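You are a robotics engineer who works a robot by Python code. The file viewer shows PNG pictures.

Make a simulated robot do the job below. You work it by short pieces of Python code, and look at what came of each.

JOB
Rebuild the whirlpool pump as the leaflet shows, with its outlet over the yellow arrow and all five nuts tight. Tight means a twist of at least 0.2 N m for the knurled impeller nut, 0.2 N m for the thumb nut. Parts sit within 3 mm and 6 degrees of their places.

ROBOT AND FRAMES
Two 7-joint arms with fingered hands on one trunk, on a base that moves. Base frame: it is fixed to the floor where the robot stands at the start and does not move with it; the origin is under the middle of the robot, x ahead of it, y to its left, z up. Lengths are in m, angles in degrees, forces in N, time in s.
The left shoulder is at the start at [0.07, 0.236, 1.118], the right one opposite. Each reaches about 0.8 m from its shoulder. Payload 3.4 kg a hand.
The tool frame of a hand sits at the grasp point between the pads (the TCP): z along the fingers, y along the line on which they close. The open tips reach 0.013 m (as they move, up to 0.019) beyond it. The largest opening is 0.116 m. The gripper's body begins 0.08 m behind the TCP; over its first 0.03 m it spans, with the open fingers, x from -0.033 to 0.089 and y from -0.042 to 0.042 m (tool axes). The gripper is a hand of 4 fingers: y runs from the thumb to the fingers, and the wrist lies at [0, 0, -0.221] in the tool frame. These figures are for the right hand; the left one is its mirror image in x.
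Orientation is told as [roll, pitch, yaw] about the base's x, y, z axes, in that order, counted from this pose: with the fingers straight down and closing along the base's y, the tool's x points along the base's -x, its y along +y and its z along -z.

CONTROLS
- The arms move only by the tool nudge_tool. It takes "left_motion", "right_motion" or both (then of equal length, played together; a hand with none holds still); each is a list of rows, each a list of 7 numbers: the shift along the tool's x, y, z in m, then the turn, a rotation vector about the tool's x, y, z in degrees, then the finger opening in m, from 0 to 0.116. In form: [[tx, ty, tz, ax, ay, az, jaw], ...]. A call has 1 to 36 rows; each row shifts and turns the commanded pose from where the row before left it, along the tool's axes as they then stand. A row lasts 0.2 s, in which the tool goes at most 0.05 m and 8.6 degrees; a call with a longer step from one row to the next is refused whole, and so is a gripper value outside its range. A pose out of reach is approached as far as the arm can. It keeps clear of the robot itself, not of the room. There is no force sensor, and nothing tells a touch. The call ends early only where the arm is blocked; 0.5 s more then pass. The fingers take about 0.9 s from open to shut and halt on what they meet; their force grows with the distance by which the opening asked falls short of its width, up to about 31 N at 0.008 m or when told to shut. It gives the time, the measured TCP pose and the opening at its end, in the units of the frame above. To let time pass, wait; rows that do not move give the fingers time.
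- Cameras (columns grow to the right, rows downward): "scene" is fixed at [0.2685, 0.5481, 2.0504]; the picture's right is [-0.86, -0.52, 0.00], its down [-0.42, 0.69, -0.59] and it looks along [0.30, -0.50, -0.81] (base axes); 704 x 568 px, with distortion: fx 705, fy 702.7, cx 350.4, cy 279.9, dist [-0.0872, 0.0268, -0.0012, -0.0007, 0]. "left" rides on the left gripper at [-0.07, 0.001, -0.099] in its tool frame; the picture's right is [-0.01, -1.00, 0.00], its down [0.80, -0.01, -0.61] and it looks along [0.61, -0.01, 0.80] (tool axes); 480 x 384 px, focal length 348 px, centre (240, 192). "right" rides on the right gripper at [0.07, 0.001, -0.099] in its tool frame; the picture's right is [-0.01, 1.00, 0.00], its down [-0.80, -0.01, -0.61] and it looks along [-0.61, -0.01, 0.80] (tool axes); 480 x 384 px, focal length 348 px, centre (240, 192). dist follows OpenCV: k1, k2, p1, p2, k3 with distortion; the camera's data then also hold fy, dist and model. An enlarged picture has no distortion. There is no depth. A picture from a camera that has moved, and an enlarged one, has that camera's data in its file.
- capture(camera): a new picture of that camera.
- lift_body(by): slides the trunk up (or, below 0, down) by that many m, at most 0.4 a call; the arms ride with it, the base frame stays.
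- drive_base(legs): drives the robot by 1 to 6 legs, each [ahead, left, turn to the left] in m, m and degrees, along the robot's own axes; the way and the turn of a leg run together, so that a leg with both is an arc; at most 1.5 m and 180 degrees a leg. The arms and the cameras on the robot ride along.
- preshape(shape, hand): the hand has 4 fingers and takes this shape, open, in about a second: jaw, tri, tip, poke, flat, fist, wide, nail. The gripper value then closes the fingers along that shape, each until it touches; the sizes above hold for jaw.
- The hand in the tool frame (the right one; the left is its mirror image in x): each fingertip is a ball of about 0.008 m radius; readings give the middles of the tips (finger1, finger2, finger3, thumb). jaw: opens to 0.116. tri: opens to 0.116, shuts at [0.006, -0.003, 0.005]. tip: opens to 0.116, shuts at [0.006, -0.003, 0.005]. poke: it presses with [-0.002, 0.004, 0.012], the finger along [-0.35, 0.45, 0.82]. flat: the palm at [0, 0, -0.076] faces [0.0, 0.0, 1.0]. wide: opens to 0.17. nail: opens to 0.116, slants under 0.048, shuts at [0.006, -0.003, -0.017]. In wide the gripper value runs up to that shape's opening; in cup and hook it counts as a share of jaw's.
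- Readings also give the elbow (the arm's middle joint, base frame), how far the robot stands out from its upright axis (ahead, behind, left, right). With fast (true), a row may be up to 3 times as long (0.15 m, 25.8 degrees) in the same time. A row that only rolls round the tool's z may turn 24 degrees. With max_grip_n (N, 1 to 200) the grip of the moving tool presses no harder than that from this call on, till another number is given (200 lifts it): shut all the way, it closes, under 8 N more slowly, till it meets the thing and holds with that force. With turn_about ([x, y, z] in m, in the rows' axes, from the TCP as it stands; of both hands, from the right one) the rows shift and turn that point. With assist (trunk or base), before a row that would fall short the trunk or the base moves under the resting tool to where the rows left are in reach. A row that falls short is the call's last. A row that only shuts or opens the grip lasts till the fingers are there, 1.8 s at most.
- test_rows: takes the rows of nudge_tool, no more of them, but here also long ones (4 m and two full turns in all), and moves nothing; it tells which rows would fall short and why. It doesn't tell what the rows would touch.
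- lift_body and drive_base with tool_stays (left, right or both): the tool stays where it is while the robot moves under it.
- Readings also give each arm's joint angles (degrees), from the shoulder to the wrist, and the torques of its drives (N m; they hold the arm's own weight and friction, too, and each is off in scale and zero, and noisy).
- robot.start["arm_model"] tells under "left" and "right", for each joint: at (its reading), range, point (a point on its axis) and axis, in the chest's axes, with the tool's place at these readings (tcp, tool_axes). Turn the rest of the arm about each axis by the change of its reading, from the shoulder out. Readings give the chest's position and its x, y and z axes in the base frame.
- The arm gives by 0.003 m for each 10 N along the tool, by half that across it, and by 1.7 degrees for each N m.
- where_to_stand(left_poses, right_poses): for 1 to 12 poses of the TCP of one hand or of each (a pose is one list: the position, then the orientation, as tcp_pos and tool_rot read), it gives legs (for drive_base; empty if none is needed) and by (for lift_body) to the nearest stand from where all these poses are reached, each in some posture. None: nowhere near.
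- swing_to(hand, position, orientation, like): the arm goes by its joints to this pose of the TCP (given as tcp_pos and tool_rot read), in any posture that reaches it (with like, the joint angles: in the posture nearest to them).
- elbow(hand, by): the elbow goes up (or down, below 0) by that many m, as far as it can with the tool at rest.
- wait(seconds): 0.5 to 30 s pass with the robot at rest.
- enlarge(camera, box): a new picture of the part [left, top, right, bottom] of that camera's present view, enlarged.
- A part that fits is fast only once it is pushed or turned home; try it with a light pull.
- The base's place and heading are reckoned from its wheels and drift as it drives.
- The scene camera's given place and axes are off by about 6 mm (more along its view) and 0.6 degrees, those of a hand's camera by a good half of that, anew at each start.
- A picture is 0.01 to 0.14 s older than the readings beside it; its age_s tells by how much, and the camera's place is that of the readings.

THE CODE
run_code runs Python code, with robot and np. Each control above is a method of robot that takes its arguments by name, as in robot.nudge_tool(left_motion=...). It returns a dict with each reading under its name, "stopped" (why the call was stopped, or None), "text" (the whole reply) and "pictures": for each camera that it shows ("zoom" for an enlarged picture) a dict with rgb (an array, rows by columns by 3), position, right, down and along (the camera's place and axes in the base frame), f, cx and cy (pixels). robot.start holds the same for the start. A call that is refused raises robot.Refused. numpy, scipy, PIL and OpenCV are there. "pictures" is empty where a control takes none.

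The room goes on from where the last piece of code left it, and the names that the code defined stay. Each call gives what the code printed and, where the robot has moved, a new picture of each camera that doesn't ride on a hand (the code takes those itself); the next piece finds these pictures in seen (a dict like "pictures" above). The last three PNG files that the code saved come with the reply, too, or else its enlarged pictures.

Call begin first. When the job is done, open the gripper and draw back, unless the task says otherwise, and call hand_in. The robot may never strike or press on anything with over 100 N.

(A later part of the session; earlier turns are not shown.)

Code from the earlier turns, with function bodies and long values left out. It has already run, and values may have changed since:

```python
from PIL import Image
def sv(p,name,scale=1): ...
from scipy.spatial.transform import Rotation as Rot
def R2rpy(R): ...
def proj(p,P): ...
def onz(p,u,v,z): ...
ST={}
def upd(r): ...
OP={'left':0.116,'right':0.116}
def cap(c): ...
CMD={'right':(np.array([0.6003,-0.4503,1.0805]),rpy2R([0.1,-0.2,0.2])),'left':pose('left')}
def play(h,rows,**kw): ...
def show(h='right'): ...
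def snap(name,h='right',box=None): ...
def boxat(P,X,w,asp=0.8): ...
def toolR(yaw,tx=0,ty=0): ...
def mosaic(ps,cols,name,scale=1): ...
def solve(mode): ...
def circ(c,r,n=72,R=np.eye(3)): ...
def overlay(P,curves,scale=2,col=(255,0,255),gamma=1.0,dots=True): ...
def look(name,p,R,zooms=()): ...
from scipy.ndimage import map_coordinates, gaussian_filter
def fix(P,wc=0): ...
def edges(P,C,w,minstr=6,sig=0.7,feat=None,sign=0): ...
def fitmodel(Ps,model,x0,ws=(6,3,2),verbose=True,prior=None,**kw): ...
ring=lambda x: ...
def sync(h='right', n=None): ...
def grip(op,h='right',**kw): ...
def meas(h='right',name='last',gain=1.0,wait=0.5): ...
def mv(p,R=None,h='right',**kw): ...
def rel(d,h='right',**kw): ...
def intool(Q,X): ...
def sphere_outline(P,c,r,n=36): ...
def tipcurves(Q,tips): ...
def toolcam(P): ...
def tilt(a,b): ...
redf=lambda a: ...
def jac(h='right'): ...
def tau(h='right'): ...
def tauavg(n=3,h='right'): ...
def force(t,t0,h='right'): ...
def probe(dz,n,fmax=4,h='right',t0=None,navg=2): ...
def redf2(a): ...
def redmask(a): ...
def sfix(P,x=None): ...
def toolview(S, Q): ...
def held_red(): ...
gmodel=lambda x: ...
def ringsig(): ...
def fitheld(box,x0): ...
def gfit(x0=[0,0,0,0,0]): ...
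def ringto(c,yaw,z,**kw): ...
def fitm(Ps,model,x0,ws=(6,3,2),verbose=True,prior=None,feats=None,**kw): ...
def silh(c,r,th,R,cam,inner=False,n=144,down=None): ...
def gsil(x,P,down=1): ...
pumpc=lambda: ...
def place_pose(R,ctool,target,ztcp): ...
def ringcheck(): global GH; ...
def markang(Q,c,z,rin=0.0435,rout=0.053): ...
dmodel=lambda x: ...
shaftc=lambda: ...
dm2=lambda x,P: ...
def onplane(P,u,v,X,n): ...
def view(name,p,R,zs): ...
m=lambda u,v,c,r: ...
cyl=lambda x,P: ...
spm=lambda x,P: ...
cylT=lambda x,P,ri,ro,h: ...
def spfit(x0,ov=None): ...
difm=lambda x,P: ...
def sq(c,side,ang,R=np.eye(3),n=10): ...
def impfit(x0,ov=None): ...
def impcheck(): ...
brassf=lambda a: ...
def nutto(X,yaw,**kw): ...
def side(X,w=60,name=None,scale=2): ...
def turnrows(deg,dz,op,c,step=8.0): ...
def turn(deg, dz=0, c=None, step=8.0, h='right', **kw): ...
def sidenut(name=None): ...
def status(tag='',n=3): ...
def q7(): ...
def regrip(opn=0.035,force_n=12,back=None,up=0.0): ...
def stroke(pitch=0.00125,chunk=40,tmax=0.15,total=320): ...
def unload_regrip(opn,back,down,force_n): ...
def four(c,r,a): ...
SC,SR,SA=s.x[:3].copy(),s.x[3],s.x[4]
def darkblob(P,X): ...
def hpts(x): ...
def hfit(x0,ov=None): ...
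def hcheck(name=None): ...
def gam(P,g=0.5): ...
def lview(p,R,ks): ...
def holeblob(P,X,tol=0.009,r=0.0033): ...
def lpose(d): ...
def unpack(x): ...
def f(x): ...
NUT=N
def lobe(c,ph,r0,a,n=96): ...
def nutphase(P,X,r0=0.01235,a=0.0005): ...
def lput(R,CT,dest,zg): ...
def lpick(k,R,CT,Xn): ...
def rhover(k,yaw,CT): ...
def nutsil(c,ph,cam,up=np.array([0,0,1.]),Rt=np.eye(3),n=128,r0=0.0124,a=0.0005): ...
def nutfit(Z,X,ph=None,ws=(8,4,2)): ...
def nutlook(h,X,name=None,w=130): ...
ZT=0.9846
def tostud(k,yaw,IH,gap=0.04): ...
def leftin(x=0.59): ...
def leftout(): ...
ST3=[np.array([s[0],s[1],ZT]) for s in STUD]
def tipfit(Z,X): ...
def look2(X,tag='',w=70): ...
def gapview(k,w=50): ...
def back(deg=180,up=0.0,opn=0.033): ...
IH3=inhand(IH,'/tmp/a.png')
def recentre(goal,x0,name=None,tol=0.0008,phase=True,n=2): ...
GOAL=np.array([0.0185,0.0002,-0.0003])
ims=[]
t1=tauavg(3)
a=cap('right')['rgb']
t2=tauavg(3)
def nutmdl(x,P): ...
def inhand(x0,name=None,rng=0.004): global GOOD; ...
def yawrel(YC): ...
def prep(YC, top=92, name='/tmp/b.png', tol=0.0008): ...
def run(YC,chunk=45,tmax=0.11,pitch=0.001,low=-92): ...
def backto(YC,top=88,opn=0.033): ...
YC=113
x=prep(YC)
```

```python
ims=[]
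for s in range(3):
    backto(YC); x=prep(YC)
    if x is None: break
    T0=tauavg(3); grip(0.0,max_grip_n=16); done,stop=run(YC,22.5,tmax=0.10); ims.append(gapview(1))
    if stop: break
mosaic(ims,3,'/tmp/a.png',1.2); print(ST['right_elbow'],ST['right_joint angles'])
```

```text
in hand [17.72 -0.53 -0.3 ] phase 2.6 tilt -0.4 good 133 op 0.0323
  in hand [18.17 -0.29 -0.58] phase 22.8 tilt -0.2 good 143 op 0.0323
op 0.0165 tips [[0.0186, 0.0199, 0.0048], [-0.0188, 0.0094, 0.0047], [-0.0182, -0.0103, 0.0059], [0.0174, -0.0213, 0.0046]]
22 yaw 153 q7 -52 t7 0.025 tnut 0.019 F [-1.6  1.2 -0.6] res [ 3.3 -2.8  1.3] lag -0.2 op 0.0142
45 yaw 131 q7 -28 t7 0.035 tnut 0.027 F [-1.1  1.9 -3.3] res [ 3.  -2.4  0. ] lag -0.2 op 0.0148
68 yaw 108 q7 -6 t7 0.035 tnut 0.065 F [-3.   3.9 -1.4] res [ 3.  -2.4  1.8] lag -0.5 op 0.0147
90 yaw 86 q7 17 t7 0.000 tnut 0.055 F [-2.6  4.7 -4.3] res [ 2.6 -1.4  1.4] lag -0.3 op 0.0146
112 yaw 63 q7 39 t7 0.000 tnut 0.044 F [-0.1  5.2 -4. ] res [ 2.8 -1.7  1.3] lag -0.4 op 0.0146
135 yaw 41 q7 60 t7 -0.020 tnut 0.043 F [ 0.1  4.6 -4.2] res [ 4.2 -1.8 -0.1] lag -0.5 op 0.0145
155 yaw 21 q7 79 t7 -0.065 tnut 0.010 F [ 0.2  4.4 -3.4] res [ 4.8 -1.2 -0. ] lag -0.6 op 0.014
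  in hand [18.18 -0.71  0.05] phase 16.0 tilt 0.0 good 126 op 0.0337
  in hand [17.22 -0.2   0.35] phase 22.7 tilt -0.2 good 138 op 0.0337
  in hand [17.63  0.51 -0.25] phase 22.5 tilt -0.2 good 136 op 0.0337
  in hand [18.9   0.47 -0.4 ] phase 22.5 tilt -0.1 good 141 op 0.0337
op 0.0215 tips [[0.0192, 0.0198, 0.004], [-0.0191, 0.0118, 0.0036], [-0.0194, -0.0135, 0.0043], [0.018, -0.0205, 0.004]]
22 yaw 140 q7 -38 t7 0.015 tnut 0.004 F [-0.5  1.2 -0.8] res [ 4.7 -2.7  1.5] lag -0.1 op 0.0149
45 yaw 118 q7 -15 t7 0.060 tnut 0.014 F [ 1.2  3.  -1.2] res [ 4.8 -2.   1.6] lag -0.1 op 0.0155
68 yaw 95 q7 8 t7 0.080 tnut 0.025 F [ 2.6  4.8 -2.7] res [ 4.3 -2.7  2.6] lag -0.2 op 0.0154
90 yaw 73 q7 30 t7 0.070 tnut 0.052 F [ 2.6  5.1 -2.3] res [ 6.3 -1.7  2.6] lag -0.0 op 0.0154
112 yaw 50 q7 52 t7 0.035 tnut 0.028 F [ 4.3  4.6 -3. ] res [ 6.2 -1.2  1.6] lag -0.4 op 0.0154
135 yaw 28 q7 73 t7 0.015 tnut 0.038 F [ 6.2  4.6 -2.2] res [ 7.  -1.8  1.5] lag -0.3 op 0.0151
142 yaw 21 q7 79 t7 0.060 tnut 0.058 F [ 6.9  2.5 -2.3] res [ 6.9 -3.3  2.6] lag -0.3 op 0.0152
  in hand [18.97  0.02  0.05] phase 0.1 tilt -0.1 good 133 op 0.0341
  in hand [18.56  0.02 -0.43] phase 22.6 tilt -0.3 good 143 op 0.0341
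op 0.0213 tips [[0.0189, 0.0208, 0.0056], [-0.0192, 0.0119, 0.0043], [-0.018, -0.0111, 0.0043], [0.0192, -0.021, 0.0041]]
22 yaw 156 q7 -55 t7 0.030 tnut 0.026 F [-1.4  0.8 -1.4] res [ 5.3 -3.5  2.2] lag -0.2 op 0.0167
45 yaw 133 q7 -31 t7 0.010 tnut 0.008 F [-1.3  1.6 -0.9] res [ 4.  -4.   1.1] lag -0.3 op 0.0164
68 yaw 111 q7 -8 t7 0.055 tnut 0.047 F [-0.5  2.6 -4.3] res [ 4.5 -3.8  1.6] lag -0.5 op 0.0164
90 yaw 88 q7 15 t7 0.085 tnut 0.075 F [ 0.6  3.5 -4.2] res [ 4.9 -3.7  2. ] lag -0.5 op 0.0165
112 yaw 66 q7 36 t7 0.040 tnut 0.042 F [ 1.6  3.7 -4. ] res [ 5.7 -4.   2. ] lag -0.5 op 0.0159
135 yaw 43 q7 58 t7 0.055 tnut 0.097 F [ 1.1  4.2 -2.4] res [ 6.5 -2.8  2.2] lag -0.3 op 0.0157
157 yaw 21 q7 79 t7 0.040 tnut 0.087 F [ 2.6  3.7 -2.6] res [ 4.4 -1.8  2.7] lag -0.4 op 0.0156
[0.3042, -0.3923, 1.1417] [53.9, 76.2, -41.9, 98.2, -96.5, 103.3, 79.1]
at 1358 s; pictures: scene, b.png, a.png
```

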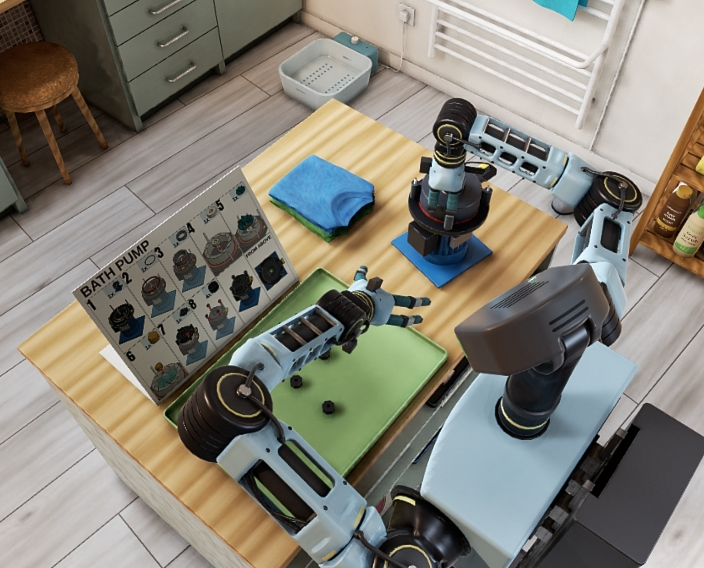

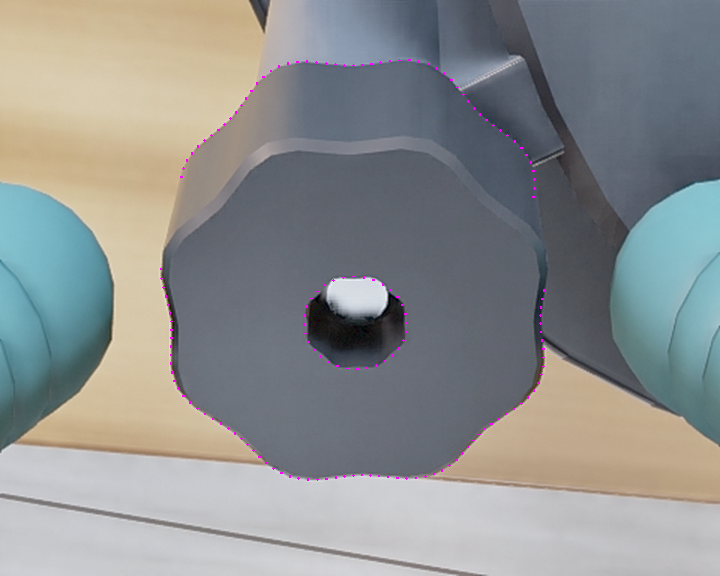

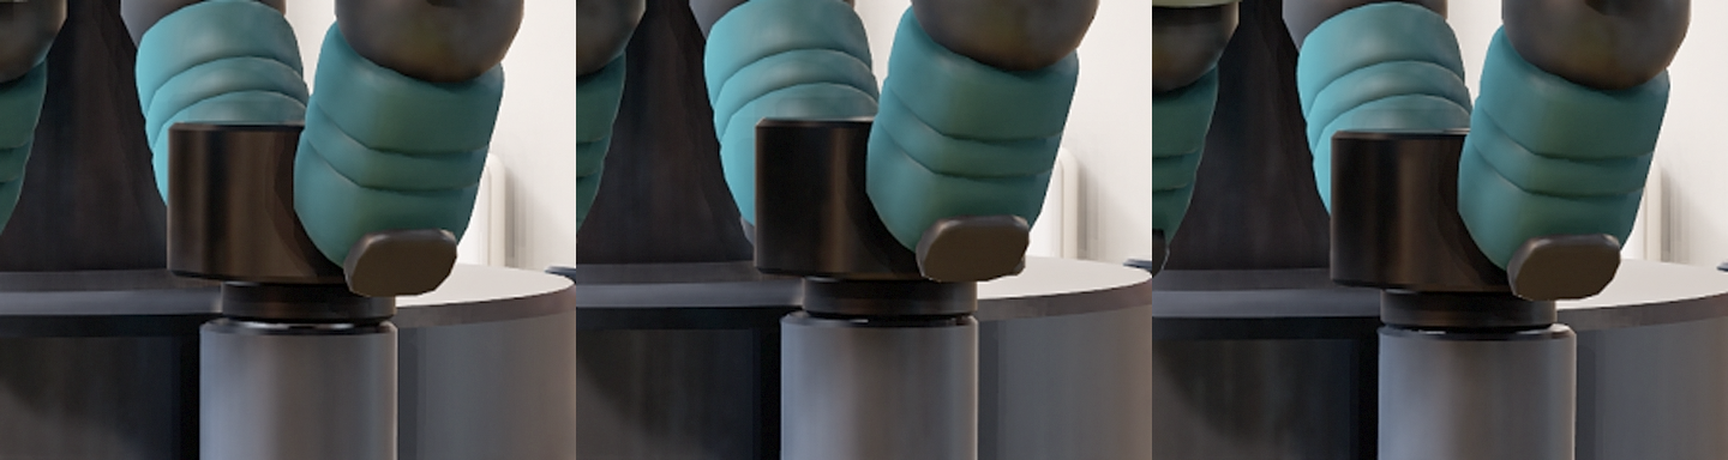

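```python
grip(0.034); rel([0,0,0.015],vs=0.008,quiet=True); rel([0,0,0.06],vs=0.03,quiet=True)
Q=meas()
ZL=side([SC[0],SC[1],0.955],210,'/tmp/a.png',2)
upd(robot.elbow(hand='right',by=0.04)); show('right'); print(ST['right_elbow'])
sv({'rgb':gapview(1,58)},'/tmp/b.png',1.5)
leftout()
```

```text
op 0.0335 tips [[0.0193, 0.0261, 0.0054], [-0.0187, 0.0243, 0.0049], [-0.019, -0.0236, 0.0042], [0.018, -0.0249, 0.004]]
  actual [ 0.6075 -0.3743  1.0604] [-0.08 -0.18 20.44] off [ 4.8 -3.8  1.1] [-0.02 -0.08 -0.56]
right cmd [ 0.6027 -0.3706  1.0593] [-0.  -0.1 21. ] res [ 6.  -2.9  2.5] [ 0.   0.  -0.6] op 0.034 q [108.3, 76.4, -90.0, 93.5, -84.7, 107.2, 79.4] tau [8.28, -2.68, 5.86, -0.41, -0.01, -0.01, 0.01]
[0.313, -0.3939, 1.1932]
left cmd [0.56 0.33 1.08] [-0. 30. 88.] res [-0.8  4.7 -1.9] [ 0.   0.3 -0. ] op 0.1147 q [121.1, 100.9, -91.2, 133.8, -51.1, 93.3, 48.4] tau [2.85, -4.43, 4.3, -1.65, 0.14, -0.35, 0.04]
at 1367 s; pictures: scene, a.png, b.png
```

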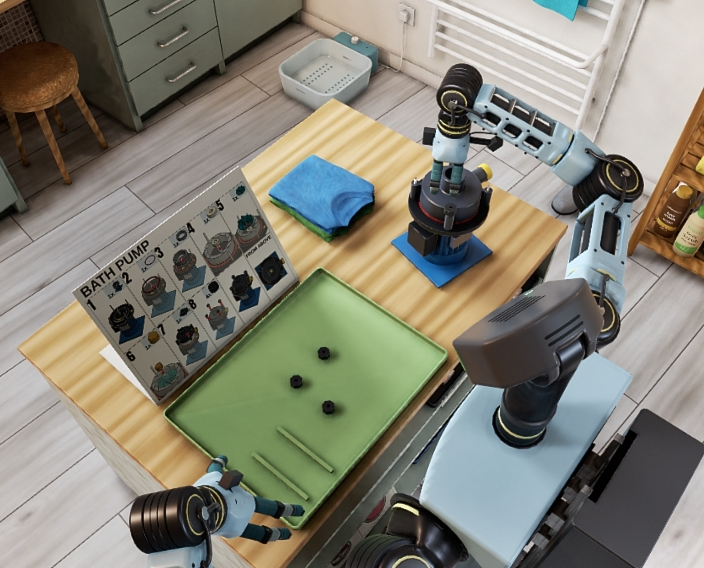

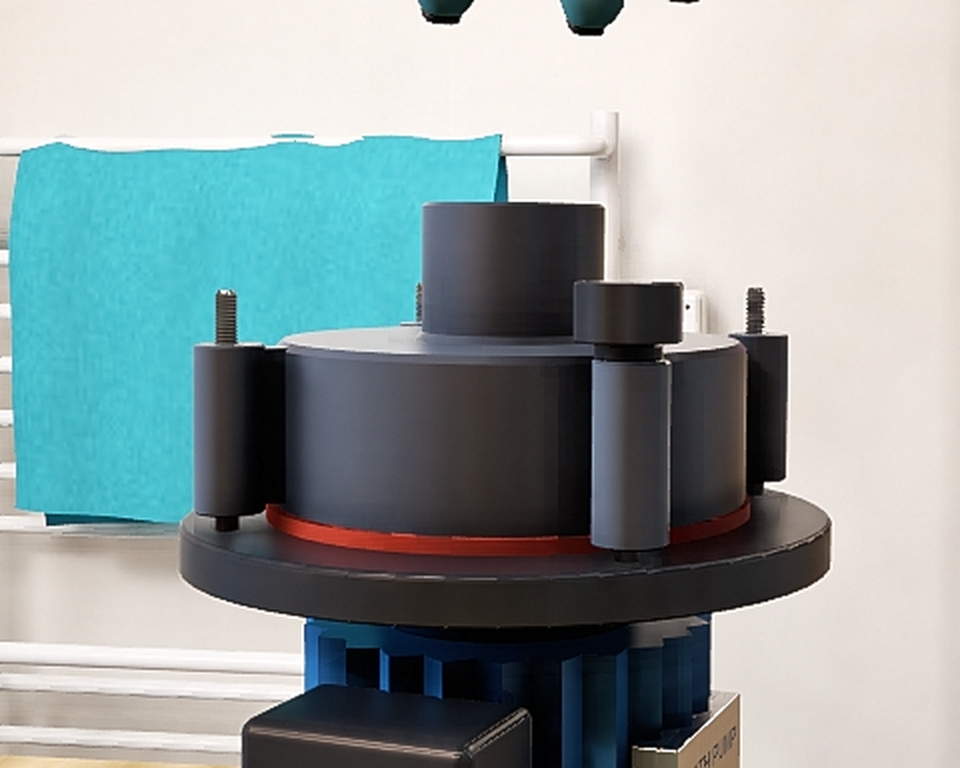

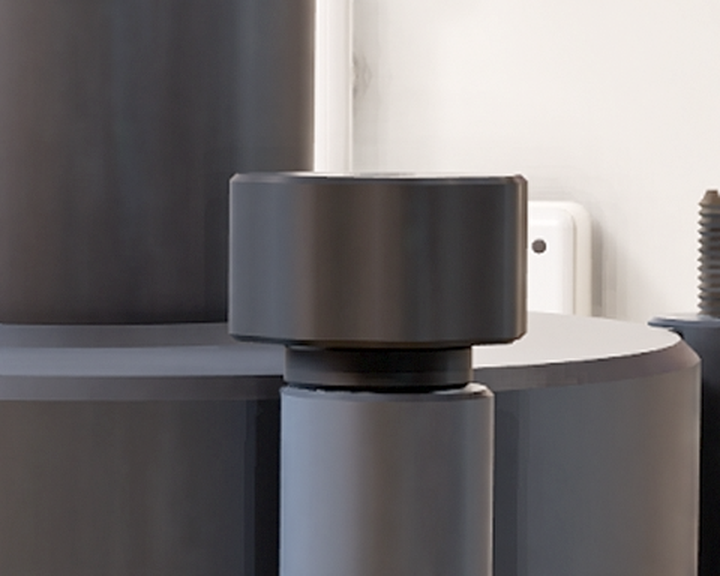

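```python
def totray(k,yaw,CT):
    y0=R2rpy(CMD['right'][1])[2]; y0=(y0-113+180)%360-180+113
    mv([0.62,-0.22,1.06],toolR((y0+yaw)/2),op=0.038,quiet=True)
    mv([0.63,-0.08,0.97],toolR(yaw),quiet=True); show('right'); print('elbow',ST['right_elbow'])
    if ST['right_elbow'][2]<1.19: upd(robot.elbow(hand='right',by=min(0.08,1.22-ST['right_elbow'][2]))); print('elbow',ST['right_elbow'])
    Q,Xn,ph=rhover(k,yaw,CT); R=toolR(yaw)
    if np.linalg.norm(Xn-NUT[k])>0.003: print('differs'); return None
    Xn=(Xn+NUT[k])/2
    mv(place_pose(R,CT,Xn,0.797),R,vs=0.015,quiet=True); meas(gain=0.6)
    mv(place_pose(R,CT,Xn,0.785),R,vs=0.006,quiet=True)
    return Xn
def centre(goal,tol=0.0007,name='/tmp/b.png',n=4):
    for it in range(n):
        x=inhand(np.r_[goal,0],name); d=x[:3]-goal
        if GOOD<55 or np.abs(d).max()>0.0045: print('poor fit'); return None
        if np.abs(d).max()<tol or it==n-1: return x
        d=np.where(np.abs(d)>0.0003,d,0)*0.8; play('right',[[float(d[0]),float(d[1]),float(d[2]),0,0,0,OP['right']]])
CT=np.array([-0.019,0,0]); GOAL=np.array([-0.019,0.0002,0.0])
Xn=totray(2,129,CT)
if Xn is not None:
    x=inhand(np.r_[GOAL,0],'/tmp/b.png'); meas(); sv(cap('right'),'/tmp/c.png',1.5)
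```

```text
right cmd [ 0.6252 -0.0762  0.9689] [  0.1  -0.1 129.6] res [ 4.4 -3.7  0.4] [-0.1  0.4 -0.4] op 0.0379 q [95.3, 45.1, -88.0, 112.1, -84.1, 94.1, 20.2] tau [10.89, -0.13, 5.85, -0.52, -0.07, -0.11, 0.0]
elbow [0.4488, -0.3235, 1.1678]
elbow [0.4417, -0.3203, 1.2179]
  actual [ 0.7141 -0.0775  0.8601] [  0.06  -0.18 129.02] off [ 7.3 -5.5  1.2] [ 0.08  0.08 -0.54]
  actual [ 0.7102 -0.0746  0.8151] [  0.02  -0.16 129.01] off [ 5.9 -4.3  1.3] [ 0.19  0.2  -0.53]
  nut [ 0.7005 -0.0604  0.785 ] in tool [-17.1  -1.4  30.1] phase 16.1 score 63
elbow [0.4973, -0.2689, 1.1479] q [92.3, 29.2, -112.8, 86.6, -86.4, 68.4, 9.2]
  actual [ 0.7118 -0.0761  0.7974] [  0.1    0.29 129.08] off [ 5.7 -4.7  1.6] [ 0.02  0.14 -0.48]
  in hand [-20.47   0.54   2.57] phase 22.6 tilt -0.7 good 131 op 0.0379
  actual [ 0.7121 -0.0746  0.7856] [  0.11   0.34 129.1 ] off [ 5.8 -3.8  2.1] [-0.32  0.01 -0.38]
at 1380 s; pictures: scene, a.png, b.png, c.png
```

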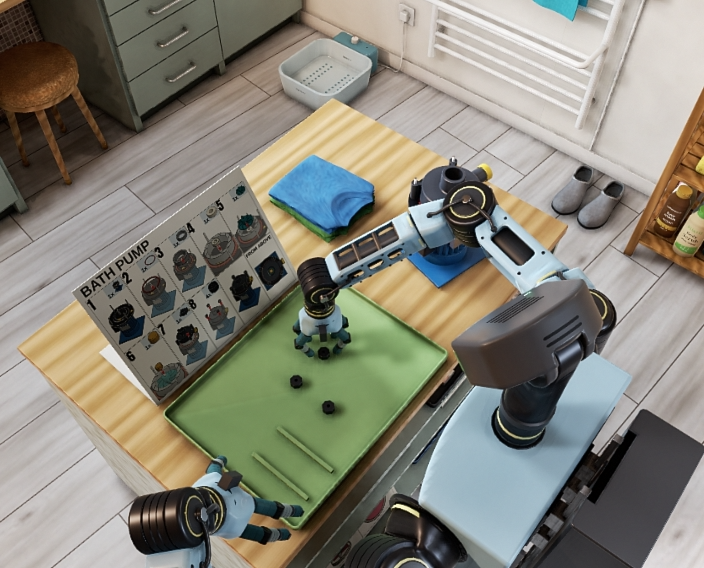

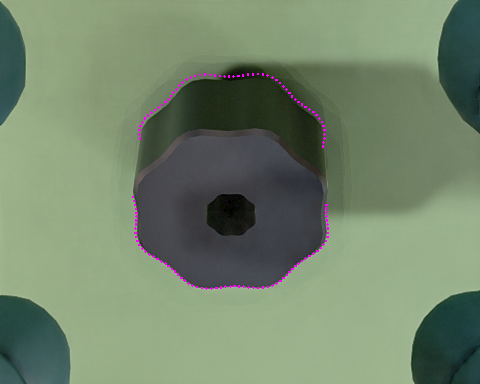

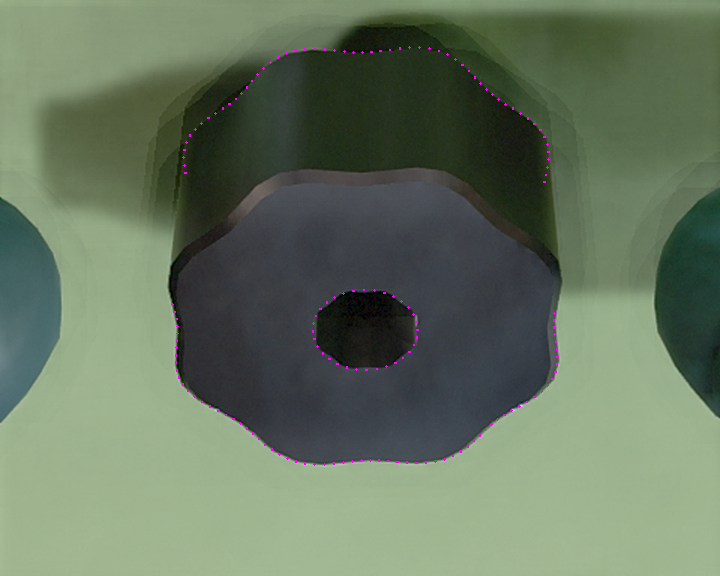

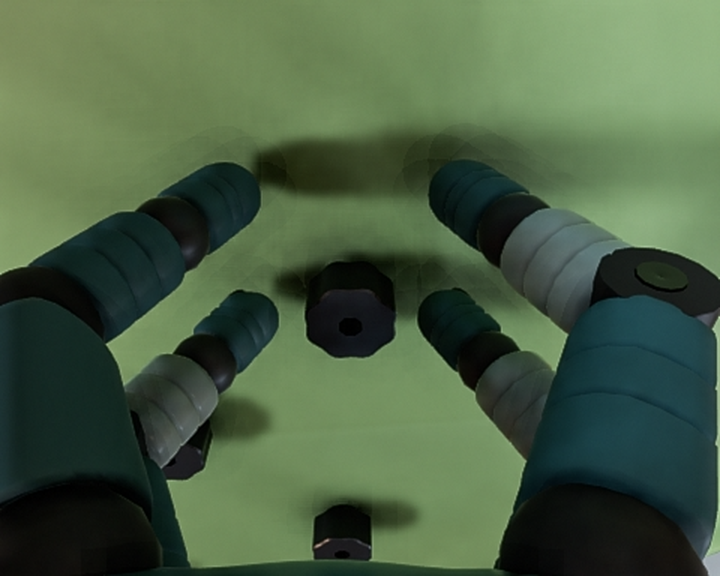

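```python
GOALF=np.array([-0.0197,0.0003,0.0008]); GOAL=GOALF
x=centre(GOAL); meas(gain=0.5)
if x is not None:
    grip(0.0,max_grip_n=12); rel([0,0,0.008],vs=0.008,quiet=True); rel([0,0,0.04],vs=0.015,quiet=True)
    IH=inhand(np.r_[GOAL,0],'/tmp/a.png')
    if GOOD>55:
        tostud(3,198,IH); leftin(0.70)
        Q=meas(); IH=inhand(IH); X=ST3[3]
        Z=fix(snap('z',box=boxat(Q,X,160))); sv({'rgb':overlay(Z,[circ(X,0.002,16),circ(X-[0,0,0.014],0.009,40)],2,gamma=0.7)},'/tmp/b.png',1)
        PL=fix(snap('l','left')); ZL=fix(snap('lz','left',box=boxat(PL,X+[0,0,0.025],90))); Nw=Q['ep']+Q['eR']@IH[:3]
        sv({'rgb':overlay(ZL,[circ(X,0.002,16),circ(Nw-[0,0,0.018],0.008,40)],2)[::-1,::-1]},'/tmp/c.png',1)
```

```text
in hand [-20.51   0.71   2.24] phase 22.7 tilt -0.6 good 130 op 0.0379
  in hand [-20.6    0.9    1.15] phase 22.6 tilt -0.6 good 132 op 0.0379
  in hand [-19.71   0.45   0.42] phase 22.6 tilt -0.6 good 132 op 0.0379
  actual [ 0.7112 -0.0743  0.7844] [  0.11   0.27 129.1 ] off [ 6.1 -4.   2.3] [-0.29  0.03 -0.38]
op 0.0054 tips [[0.0189, 0.0059, 0.005], [-0.0195, 0.0183, 0.0045], [-0.0193, -0.018, 0.0037], [0.0179, -0.0044, 0.0028]]
  in hand [-19.56  -0.1   -0.14] phase 21.6 tilt -0.6 good 126 op 0.0054
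  actual [ 0.6676 -0.515   1.0602] [  -0.2    -0.03 -161.99] off [ 4.1 -4.2  2.4] [-0.14  0.1  -0.37]
right cmd [ 0.6661 -0.5106  1.04  ] [  -0.1    0.1 -161.6] res [ 3.2 -3.8  2.1] [ 0.   0.2 -0.4] op 0.0054 q [107.5, 50.7, -100.5, 29.7, -87.1, 101.1, -137.8] tau [12.91, -2.78, 2.98, -0.48, 0.01, -0.05, 0.0]
elbow [0.4244, -0.343, 1.2068]
left cmd [ 0.7   -0.13   0.985] [-0. 50. 88.] res [ 3.6  0.4 -0.7] [0.  0.4 0.2] op 0.1147 q [98.6, 9.8, -104.9, 79.3, -54.6, 32.1, 58.4] tau [12.91, 0.16, 5.94, -1.47, -0.01, -0.62, 0.05]
  actual [ 0.6698 -0.5159  1.0423] [  -0.2    -0.01 -162.  ] off [ 3.7 -5.2  2.2] [ 0.05  0.17 -0.36]
  in hand [-18.97   0.03  -0.21] phase 19.9 tilt -0.7 good 128 op 0.0054
at 1399 s; pictures: scene, a.png, b.png, c.png
```

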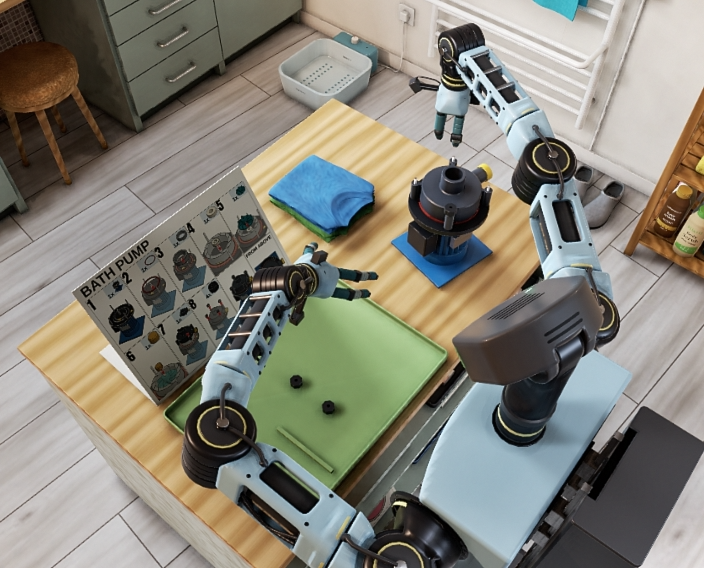

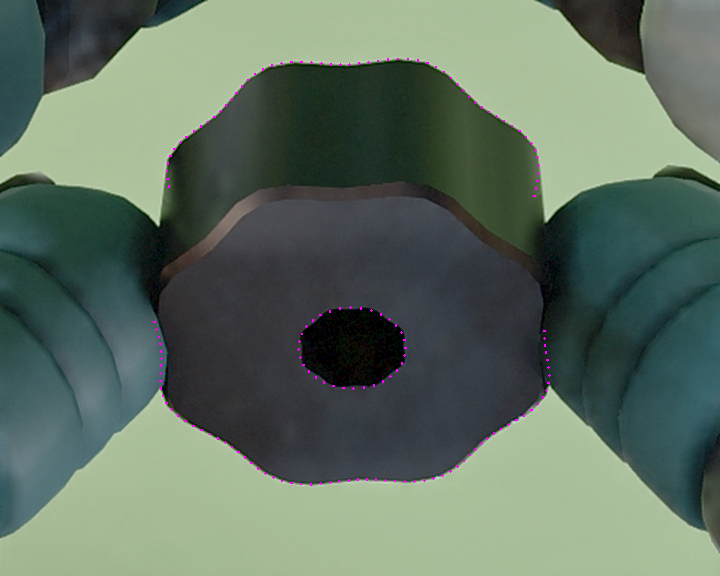

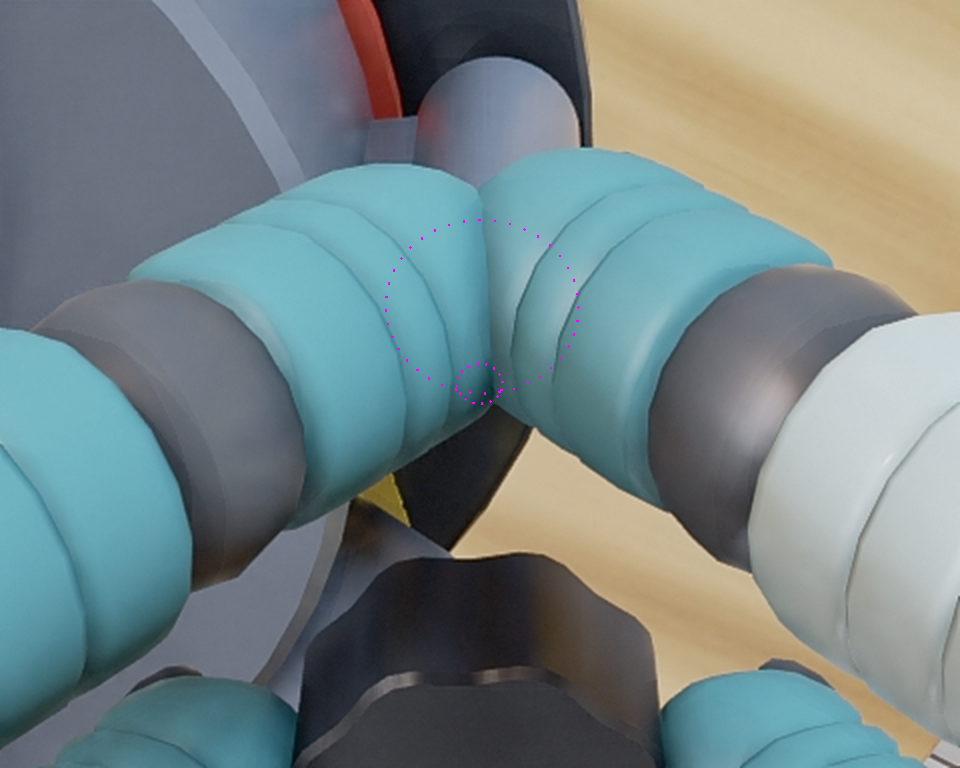

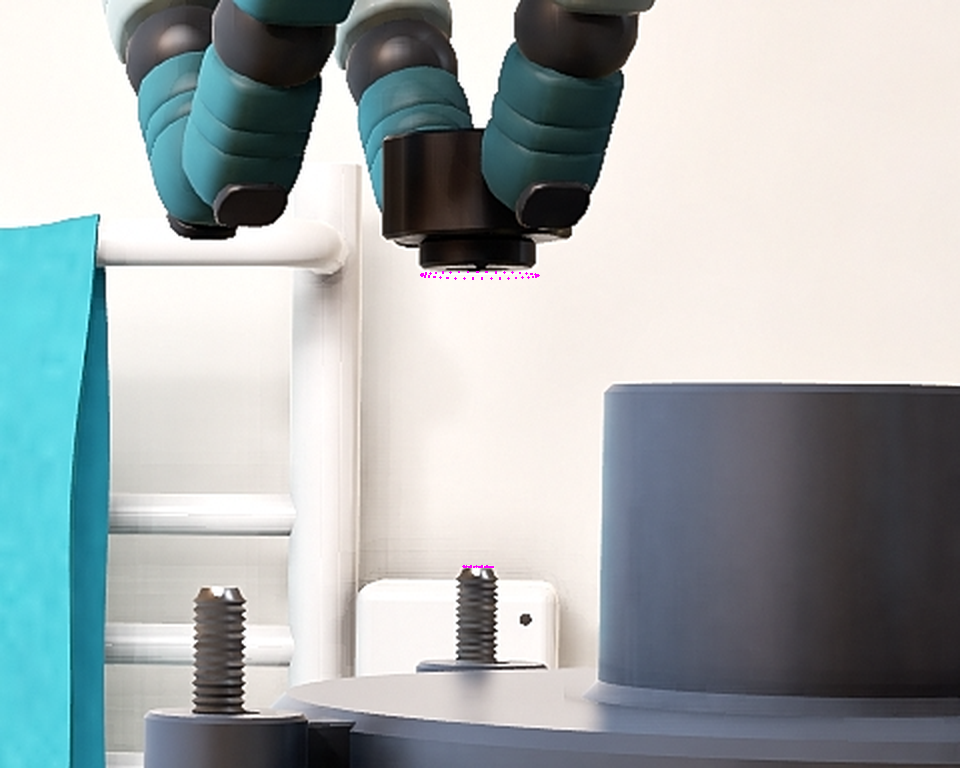

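```python
R=toolR(198); c=np.array([IH[0],IH[1],0]); Xs=ST3[3].copy()
mv(place_pose(R,c,Xs,ZT+0.018+0.019),R,vs=0.01,quiet=True); Q=meas(gain=0.7)
print('nut-stud',((Q['ep']+Q['eR']@IH[:3]-Xs)*1e3).round(1))
Z=fix(snap('z',box=boxat(Q,Xs,80))); sv({'rgb':overlay(Z,[circ(Xs,0.002,16),circ(Xs-[0,0,0.014],0.009,40)],2,gamma=0.7)},'/tmp/b.png',1)
PL=fix(snap('l','left')); ZL=fix(snap('lz','left',box=boxat(PL,Xs+[0,0,0.012],60))); sv({'rgb':gam(ZL,0.8)[::-1,::-1]},'/tmp/c.png',2)
NT=np.array([-0.019,0.0002,0])
rows=[[0,0,0.036,0,0,0,0]]+turnrows(180,0,0.0,NT)
print(robot.test_rows(right_motion=rows)['text'][:600])
```

```text
actual [ 0.6694 -0.5121  1.021 ] [  -0.15    0.01 -162.  ] off [ 3.5 -3.3  1.8] [ 0.15  0.2  -0.36]
nut-stud [-0.2  2.7 36.6]
every row is in reach
right fingertips at the last pose, as now bent (base frame): [[0.613, -0.527, 0.98], [0.646, -0.504, 0.981], [0.657, -0.538, 0.981], [0.617, -0.536, 0.981]]
at 1401 s; pictures: scene, b.png, c.png
```

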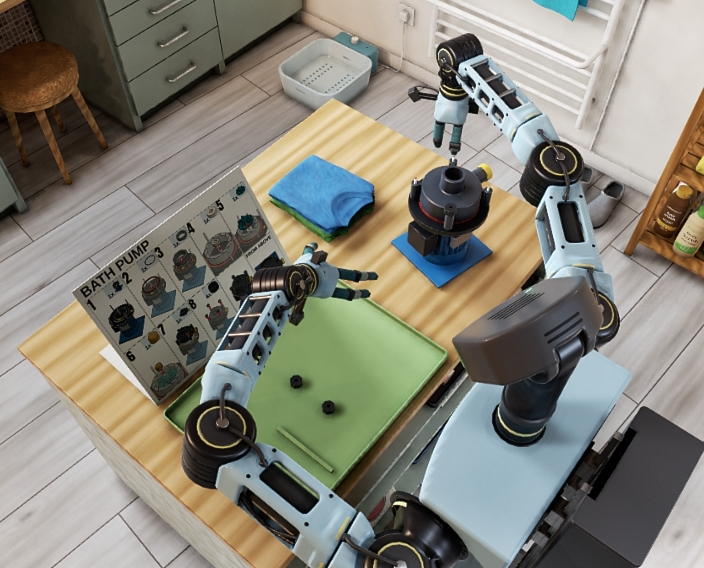

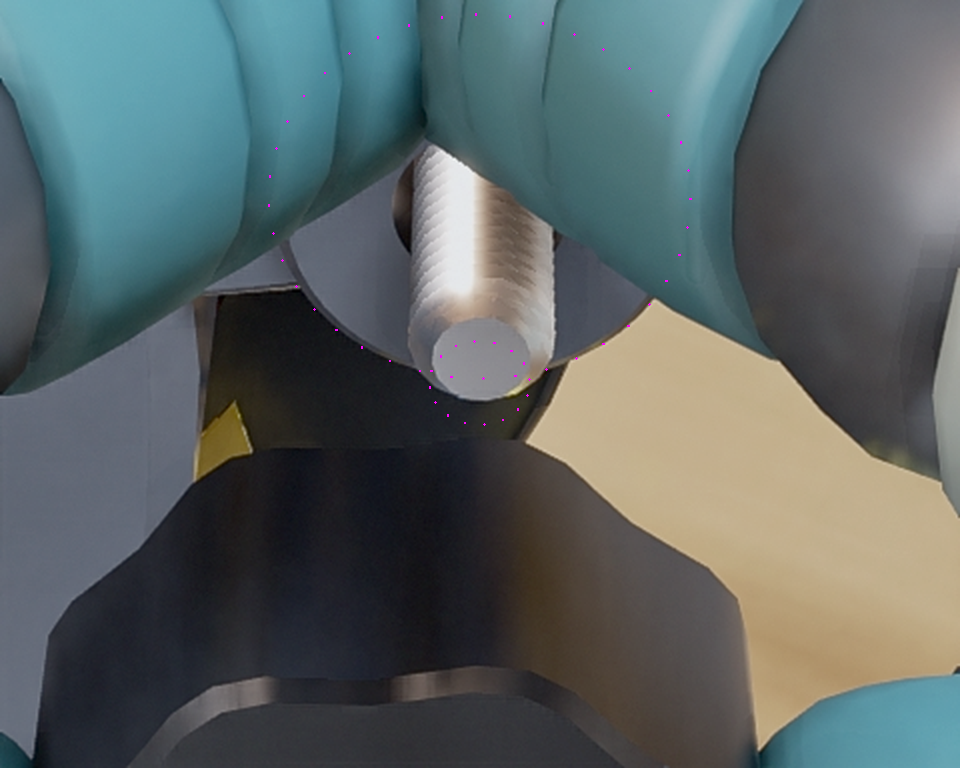

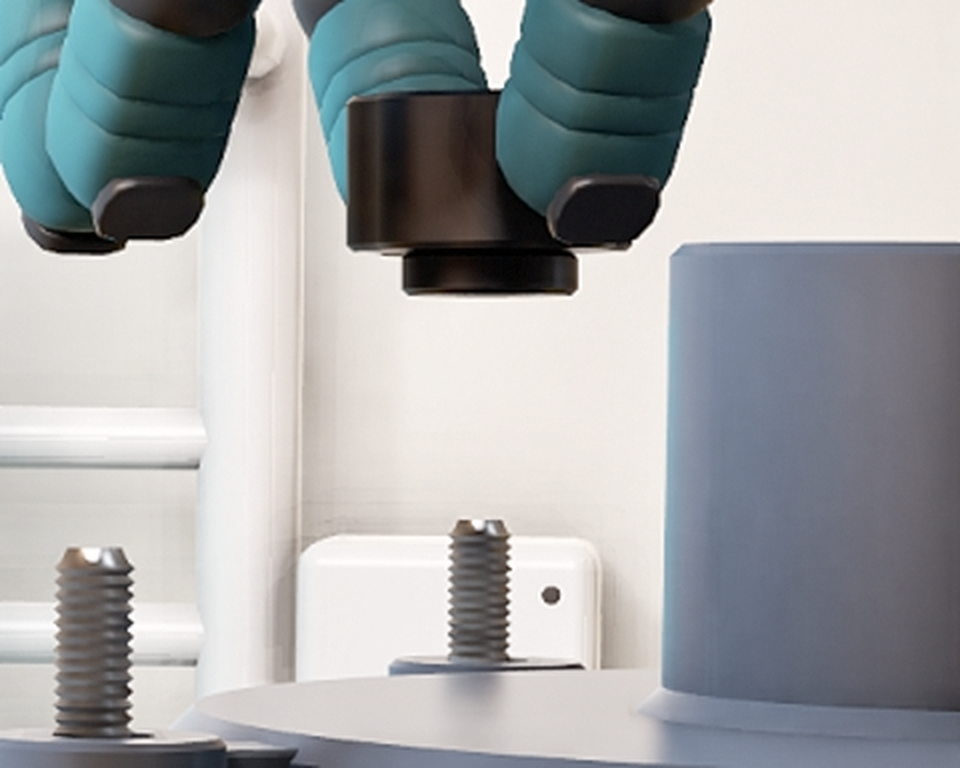

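```python
def look2(X,tag='',w=60):
    Q=fix(snap('f')); Z=toolcam(snap('z',box=boxat(toolcam(Q),IH[:3]+[0,0,0.03],130)))
    zt=IH[2]+0.018+GAPEST
    cur=[np.array([[IH[0],IH[1],z] for z in np.arange(0.02,0.09,0.003)]),circ([IH[0],IH[1],zt+0.014],0.0088,48),circ([IH[0],IH[1],zt+0.058],0.0088,48)]
    a=overlay(Z,cur,2,gamma=0.7)
    PL=fix(snap('l','left')); ZL=snap('lz','left',box=boxat(PL,X+[0,0,0.003],w))
    b=np.array(Image.fromarray(gam(ZL,0.75)[::-1,::-1]).resize((960,768),Image.LANCZOS)); mosaic([a,b],2,'/tmp/a%s.png'%tag)
rel([0.0009,-0.0024,-0.017],vs=0.005); Q=meas(gain=0.5); print('nut-stud',((Q['ep']+Q['eR']@IH[:3]-Xs)*1e3).round(1)); GAPEST=0.0036; look2(ST3[3])
```

```text
right cmd [ 0.6668 -0.512   1.0024] [   0.1    0.1 -161.6] res [ 2.2 -4.3  2.7] [-0.   0.  -0.5] op 0.0054 q [104.1, 55.5, -100.0, 38.2, -86.5, 96.8, -133.8] tau [11.91, -2.18, 3.31, -0.33, 0.04, -0.09, 0.07]
  actual [ 0.6695 -0.5165  1.0045] [   0.08    0.12 -162.08] off [ 3.1 -3.9  2. ] [ 0.08  0.12 -0.4 ]
nut-stud [-0.1 -1.7 20. ]
at 1403 s; pictures: scene, a.png
```

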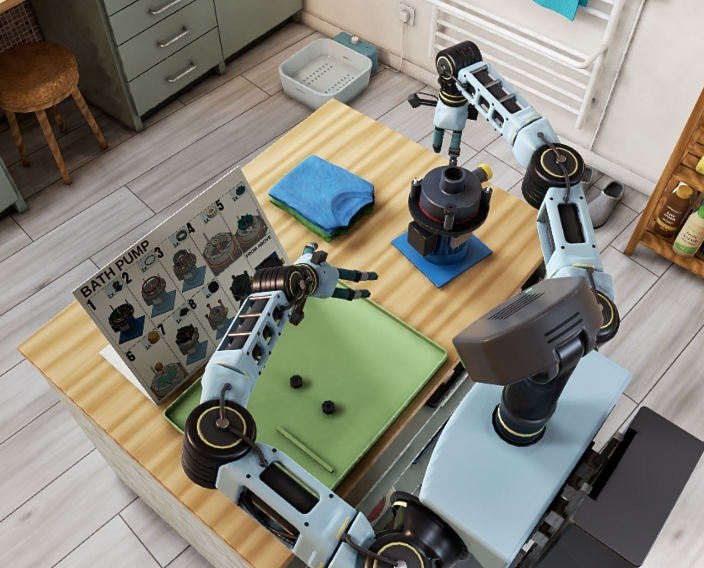

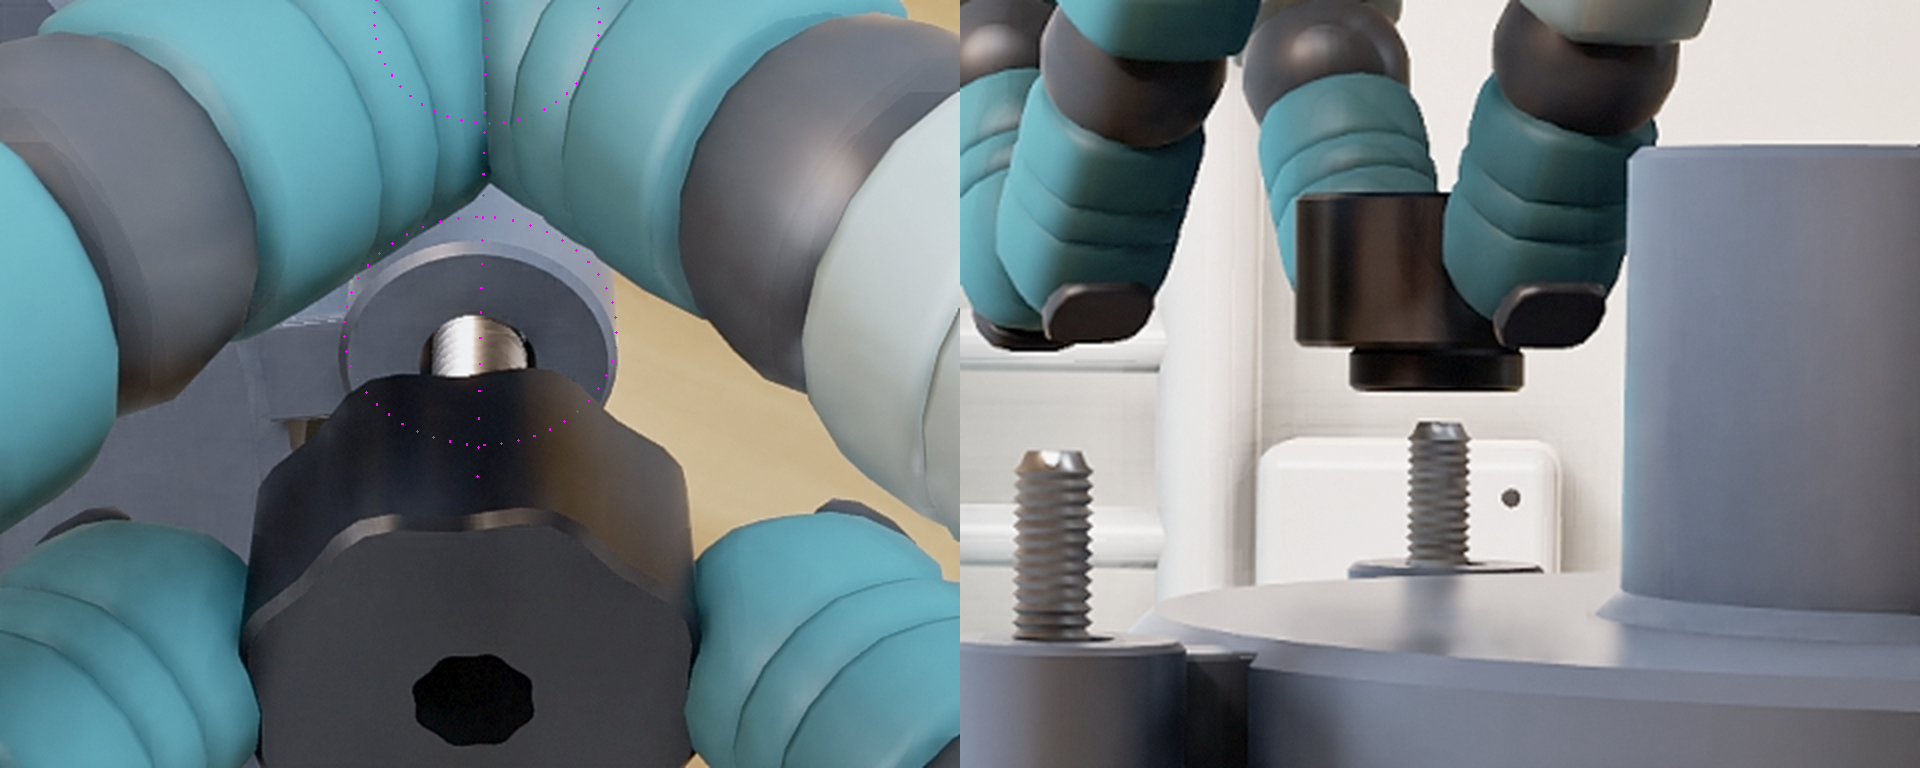

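```python
T0=tauavg(6); YC=113
hit=probe(0.001,18,fmax=2.8,t0=T0); Q=meas(gain=0); IH2=inhand(IH); ims=[gapview(3)]; print(hit,yawrel(YC))
if hit and Q['ep'][2]<0.9925:
    NT=np.array([IH2[0]+0.0003,IH2[1],0]); done,stop=run(YC,45); ims.append(gapview(3))
mosaic(ims,2,'/tmp/a.png',1.5); show('right')
```

```text
z_nom 1.0033 dev [-0.1  0.  -1.1] F [-0.   0.3  0.4] fz 0.4 t7 -0.02 op 0.0054
z_nom 1.0023 dev [ 0.1  0.9 -0.7] F [-0.   0.1  0.6] fz 0.6 t7 -0.01 op 0.0054
z_nom 1.0013 dev [0.7 1.3 0.3] F [-0.1  0.3  0.1] fz 0.1 t7 -0.01 op 0.0054
z_nom 1.0003 dev [-1.   0.  -0.9] F [-0.2  0.3  0.5] fz 0.4 t7 -0.03 op 0.0054
z_nom 0.9993 dev [-0.2  0.4 -1.9] F [-0.   0.1  0.7] fz 0.7 t7 0.01 op 0.0054
z_nom 0.9983 dev [-0.2  0.4 -0.9] F [0.1 0.  0.4] fz 0.4 t7 -0.02 op 0.0054
z_nom 0.9973 dev [-0.6  0.  -1.7] F [-0.1  0.2  0.5] fz 0.4 t7 -0.01 op 0.0054
z_nom 0.9963 dev [-0.6  0.  -0.7] F [ 0.2 -0.  -0.4] fz -0.3 t7 -0.00 op 0.0054
z_nom 0.9953 dev [-0.9 -0.1 -0.3] F [-0.1  0.1  0.4] fz 0.4 t7 -0.03 op 0.0054
z_nom 0.9943 dev [-0.9 -0.1  0.7] F [-0.   0.1  0.4] fz 0.4 t7 -0.01 op 0.0054
z_nom 0.9933 dev [-1.2  1.  -0.5] F [-0.1  0.2  0.4] fz 0.3 t7 0.02 op 0.0054
z_nom 0.9923 dev [-1.2  1.   0.5] F [-0.  0. -0.] fz -0.0 t7 0.01 op 0.0054
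z_nom 0.9913 dev [-0.6 -0.3  0.5] F [ 1.   1.2 -0.3] fz 0.5 t7 0.03 op 0.0054
z_nom 0.9903 dev [-0.9 -0.2  1.3] F [ 2.7 -0.1  0.1] fz 1.7 t7 0.05 op 0.0054
z_nom 0.9893 dev [-0.8  0.1  2. ] F [ 1.8 -1.6  2.5] fz 3.3 t7 0.07 op 0.0054
  actual [ 0.6689 -0.5161  0.9901] [   0.1     0.04 -162.01] off [ 3.1 -3.9  2. ] [ 0.08  0.12 -0.4 ]
  in hand [-18.66   0.4   -0.57] phase 19.9 tilt -0.4 good 118 op 0.0054
True 85.36063656774343
45 yaw 153 q7 -95 t7 0.050 tnut 0.086 F [-1.6  3.   3.3] res [ 2.9 -4.6  2.8] lag -0.5 op 0.0054
90 yaw 108 q7 -50 t7 0.050 tnut 0.074 F [0.5 2.8 3.2] res [ 2.9 -2.7  2. ] lag -0.5 op 0.0054
135 yaw 63 q7 -1 t7 0.050 tnut 0.035 F [0.5 2.9 3.4] res [ 3.5 -3.2  2.6] lag -0.5 op 0.0054
177 yaw 21 q7 46 t7 0.080 tnut 0.058 F [1.7 1.9 1.9] res [ 2.4 -2.6  3.2] lag -0.5 op 0.0054
right cmd [ 0.6325 -0.5251  0.9868] [-0.1 -0.1 21. ] res [ 2.4 -2.6  3.2] [-0.   0.  -0.5] op 0.0054 q [103.6, 65.5, -99.4, 50.1, -87.5, 95.4, 45.7] tau [10.19, -1.54, 3.43, -1.23, -0.65, 0.22, 0.06]
at 1429 s; pictures: scene, a.png
```

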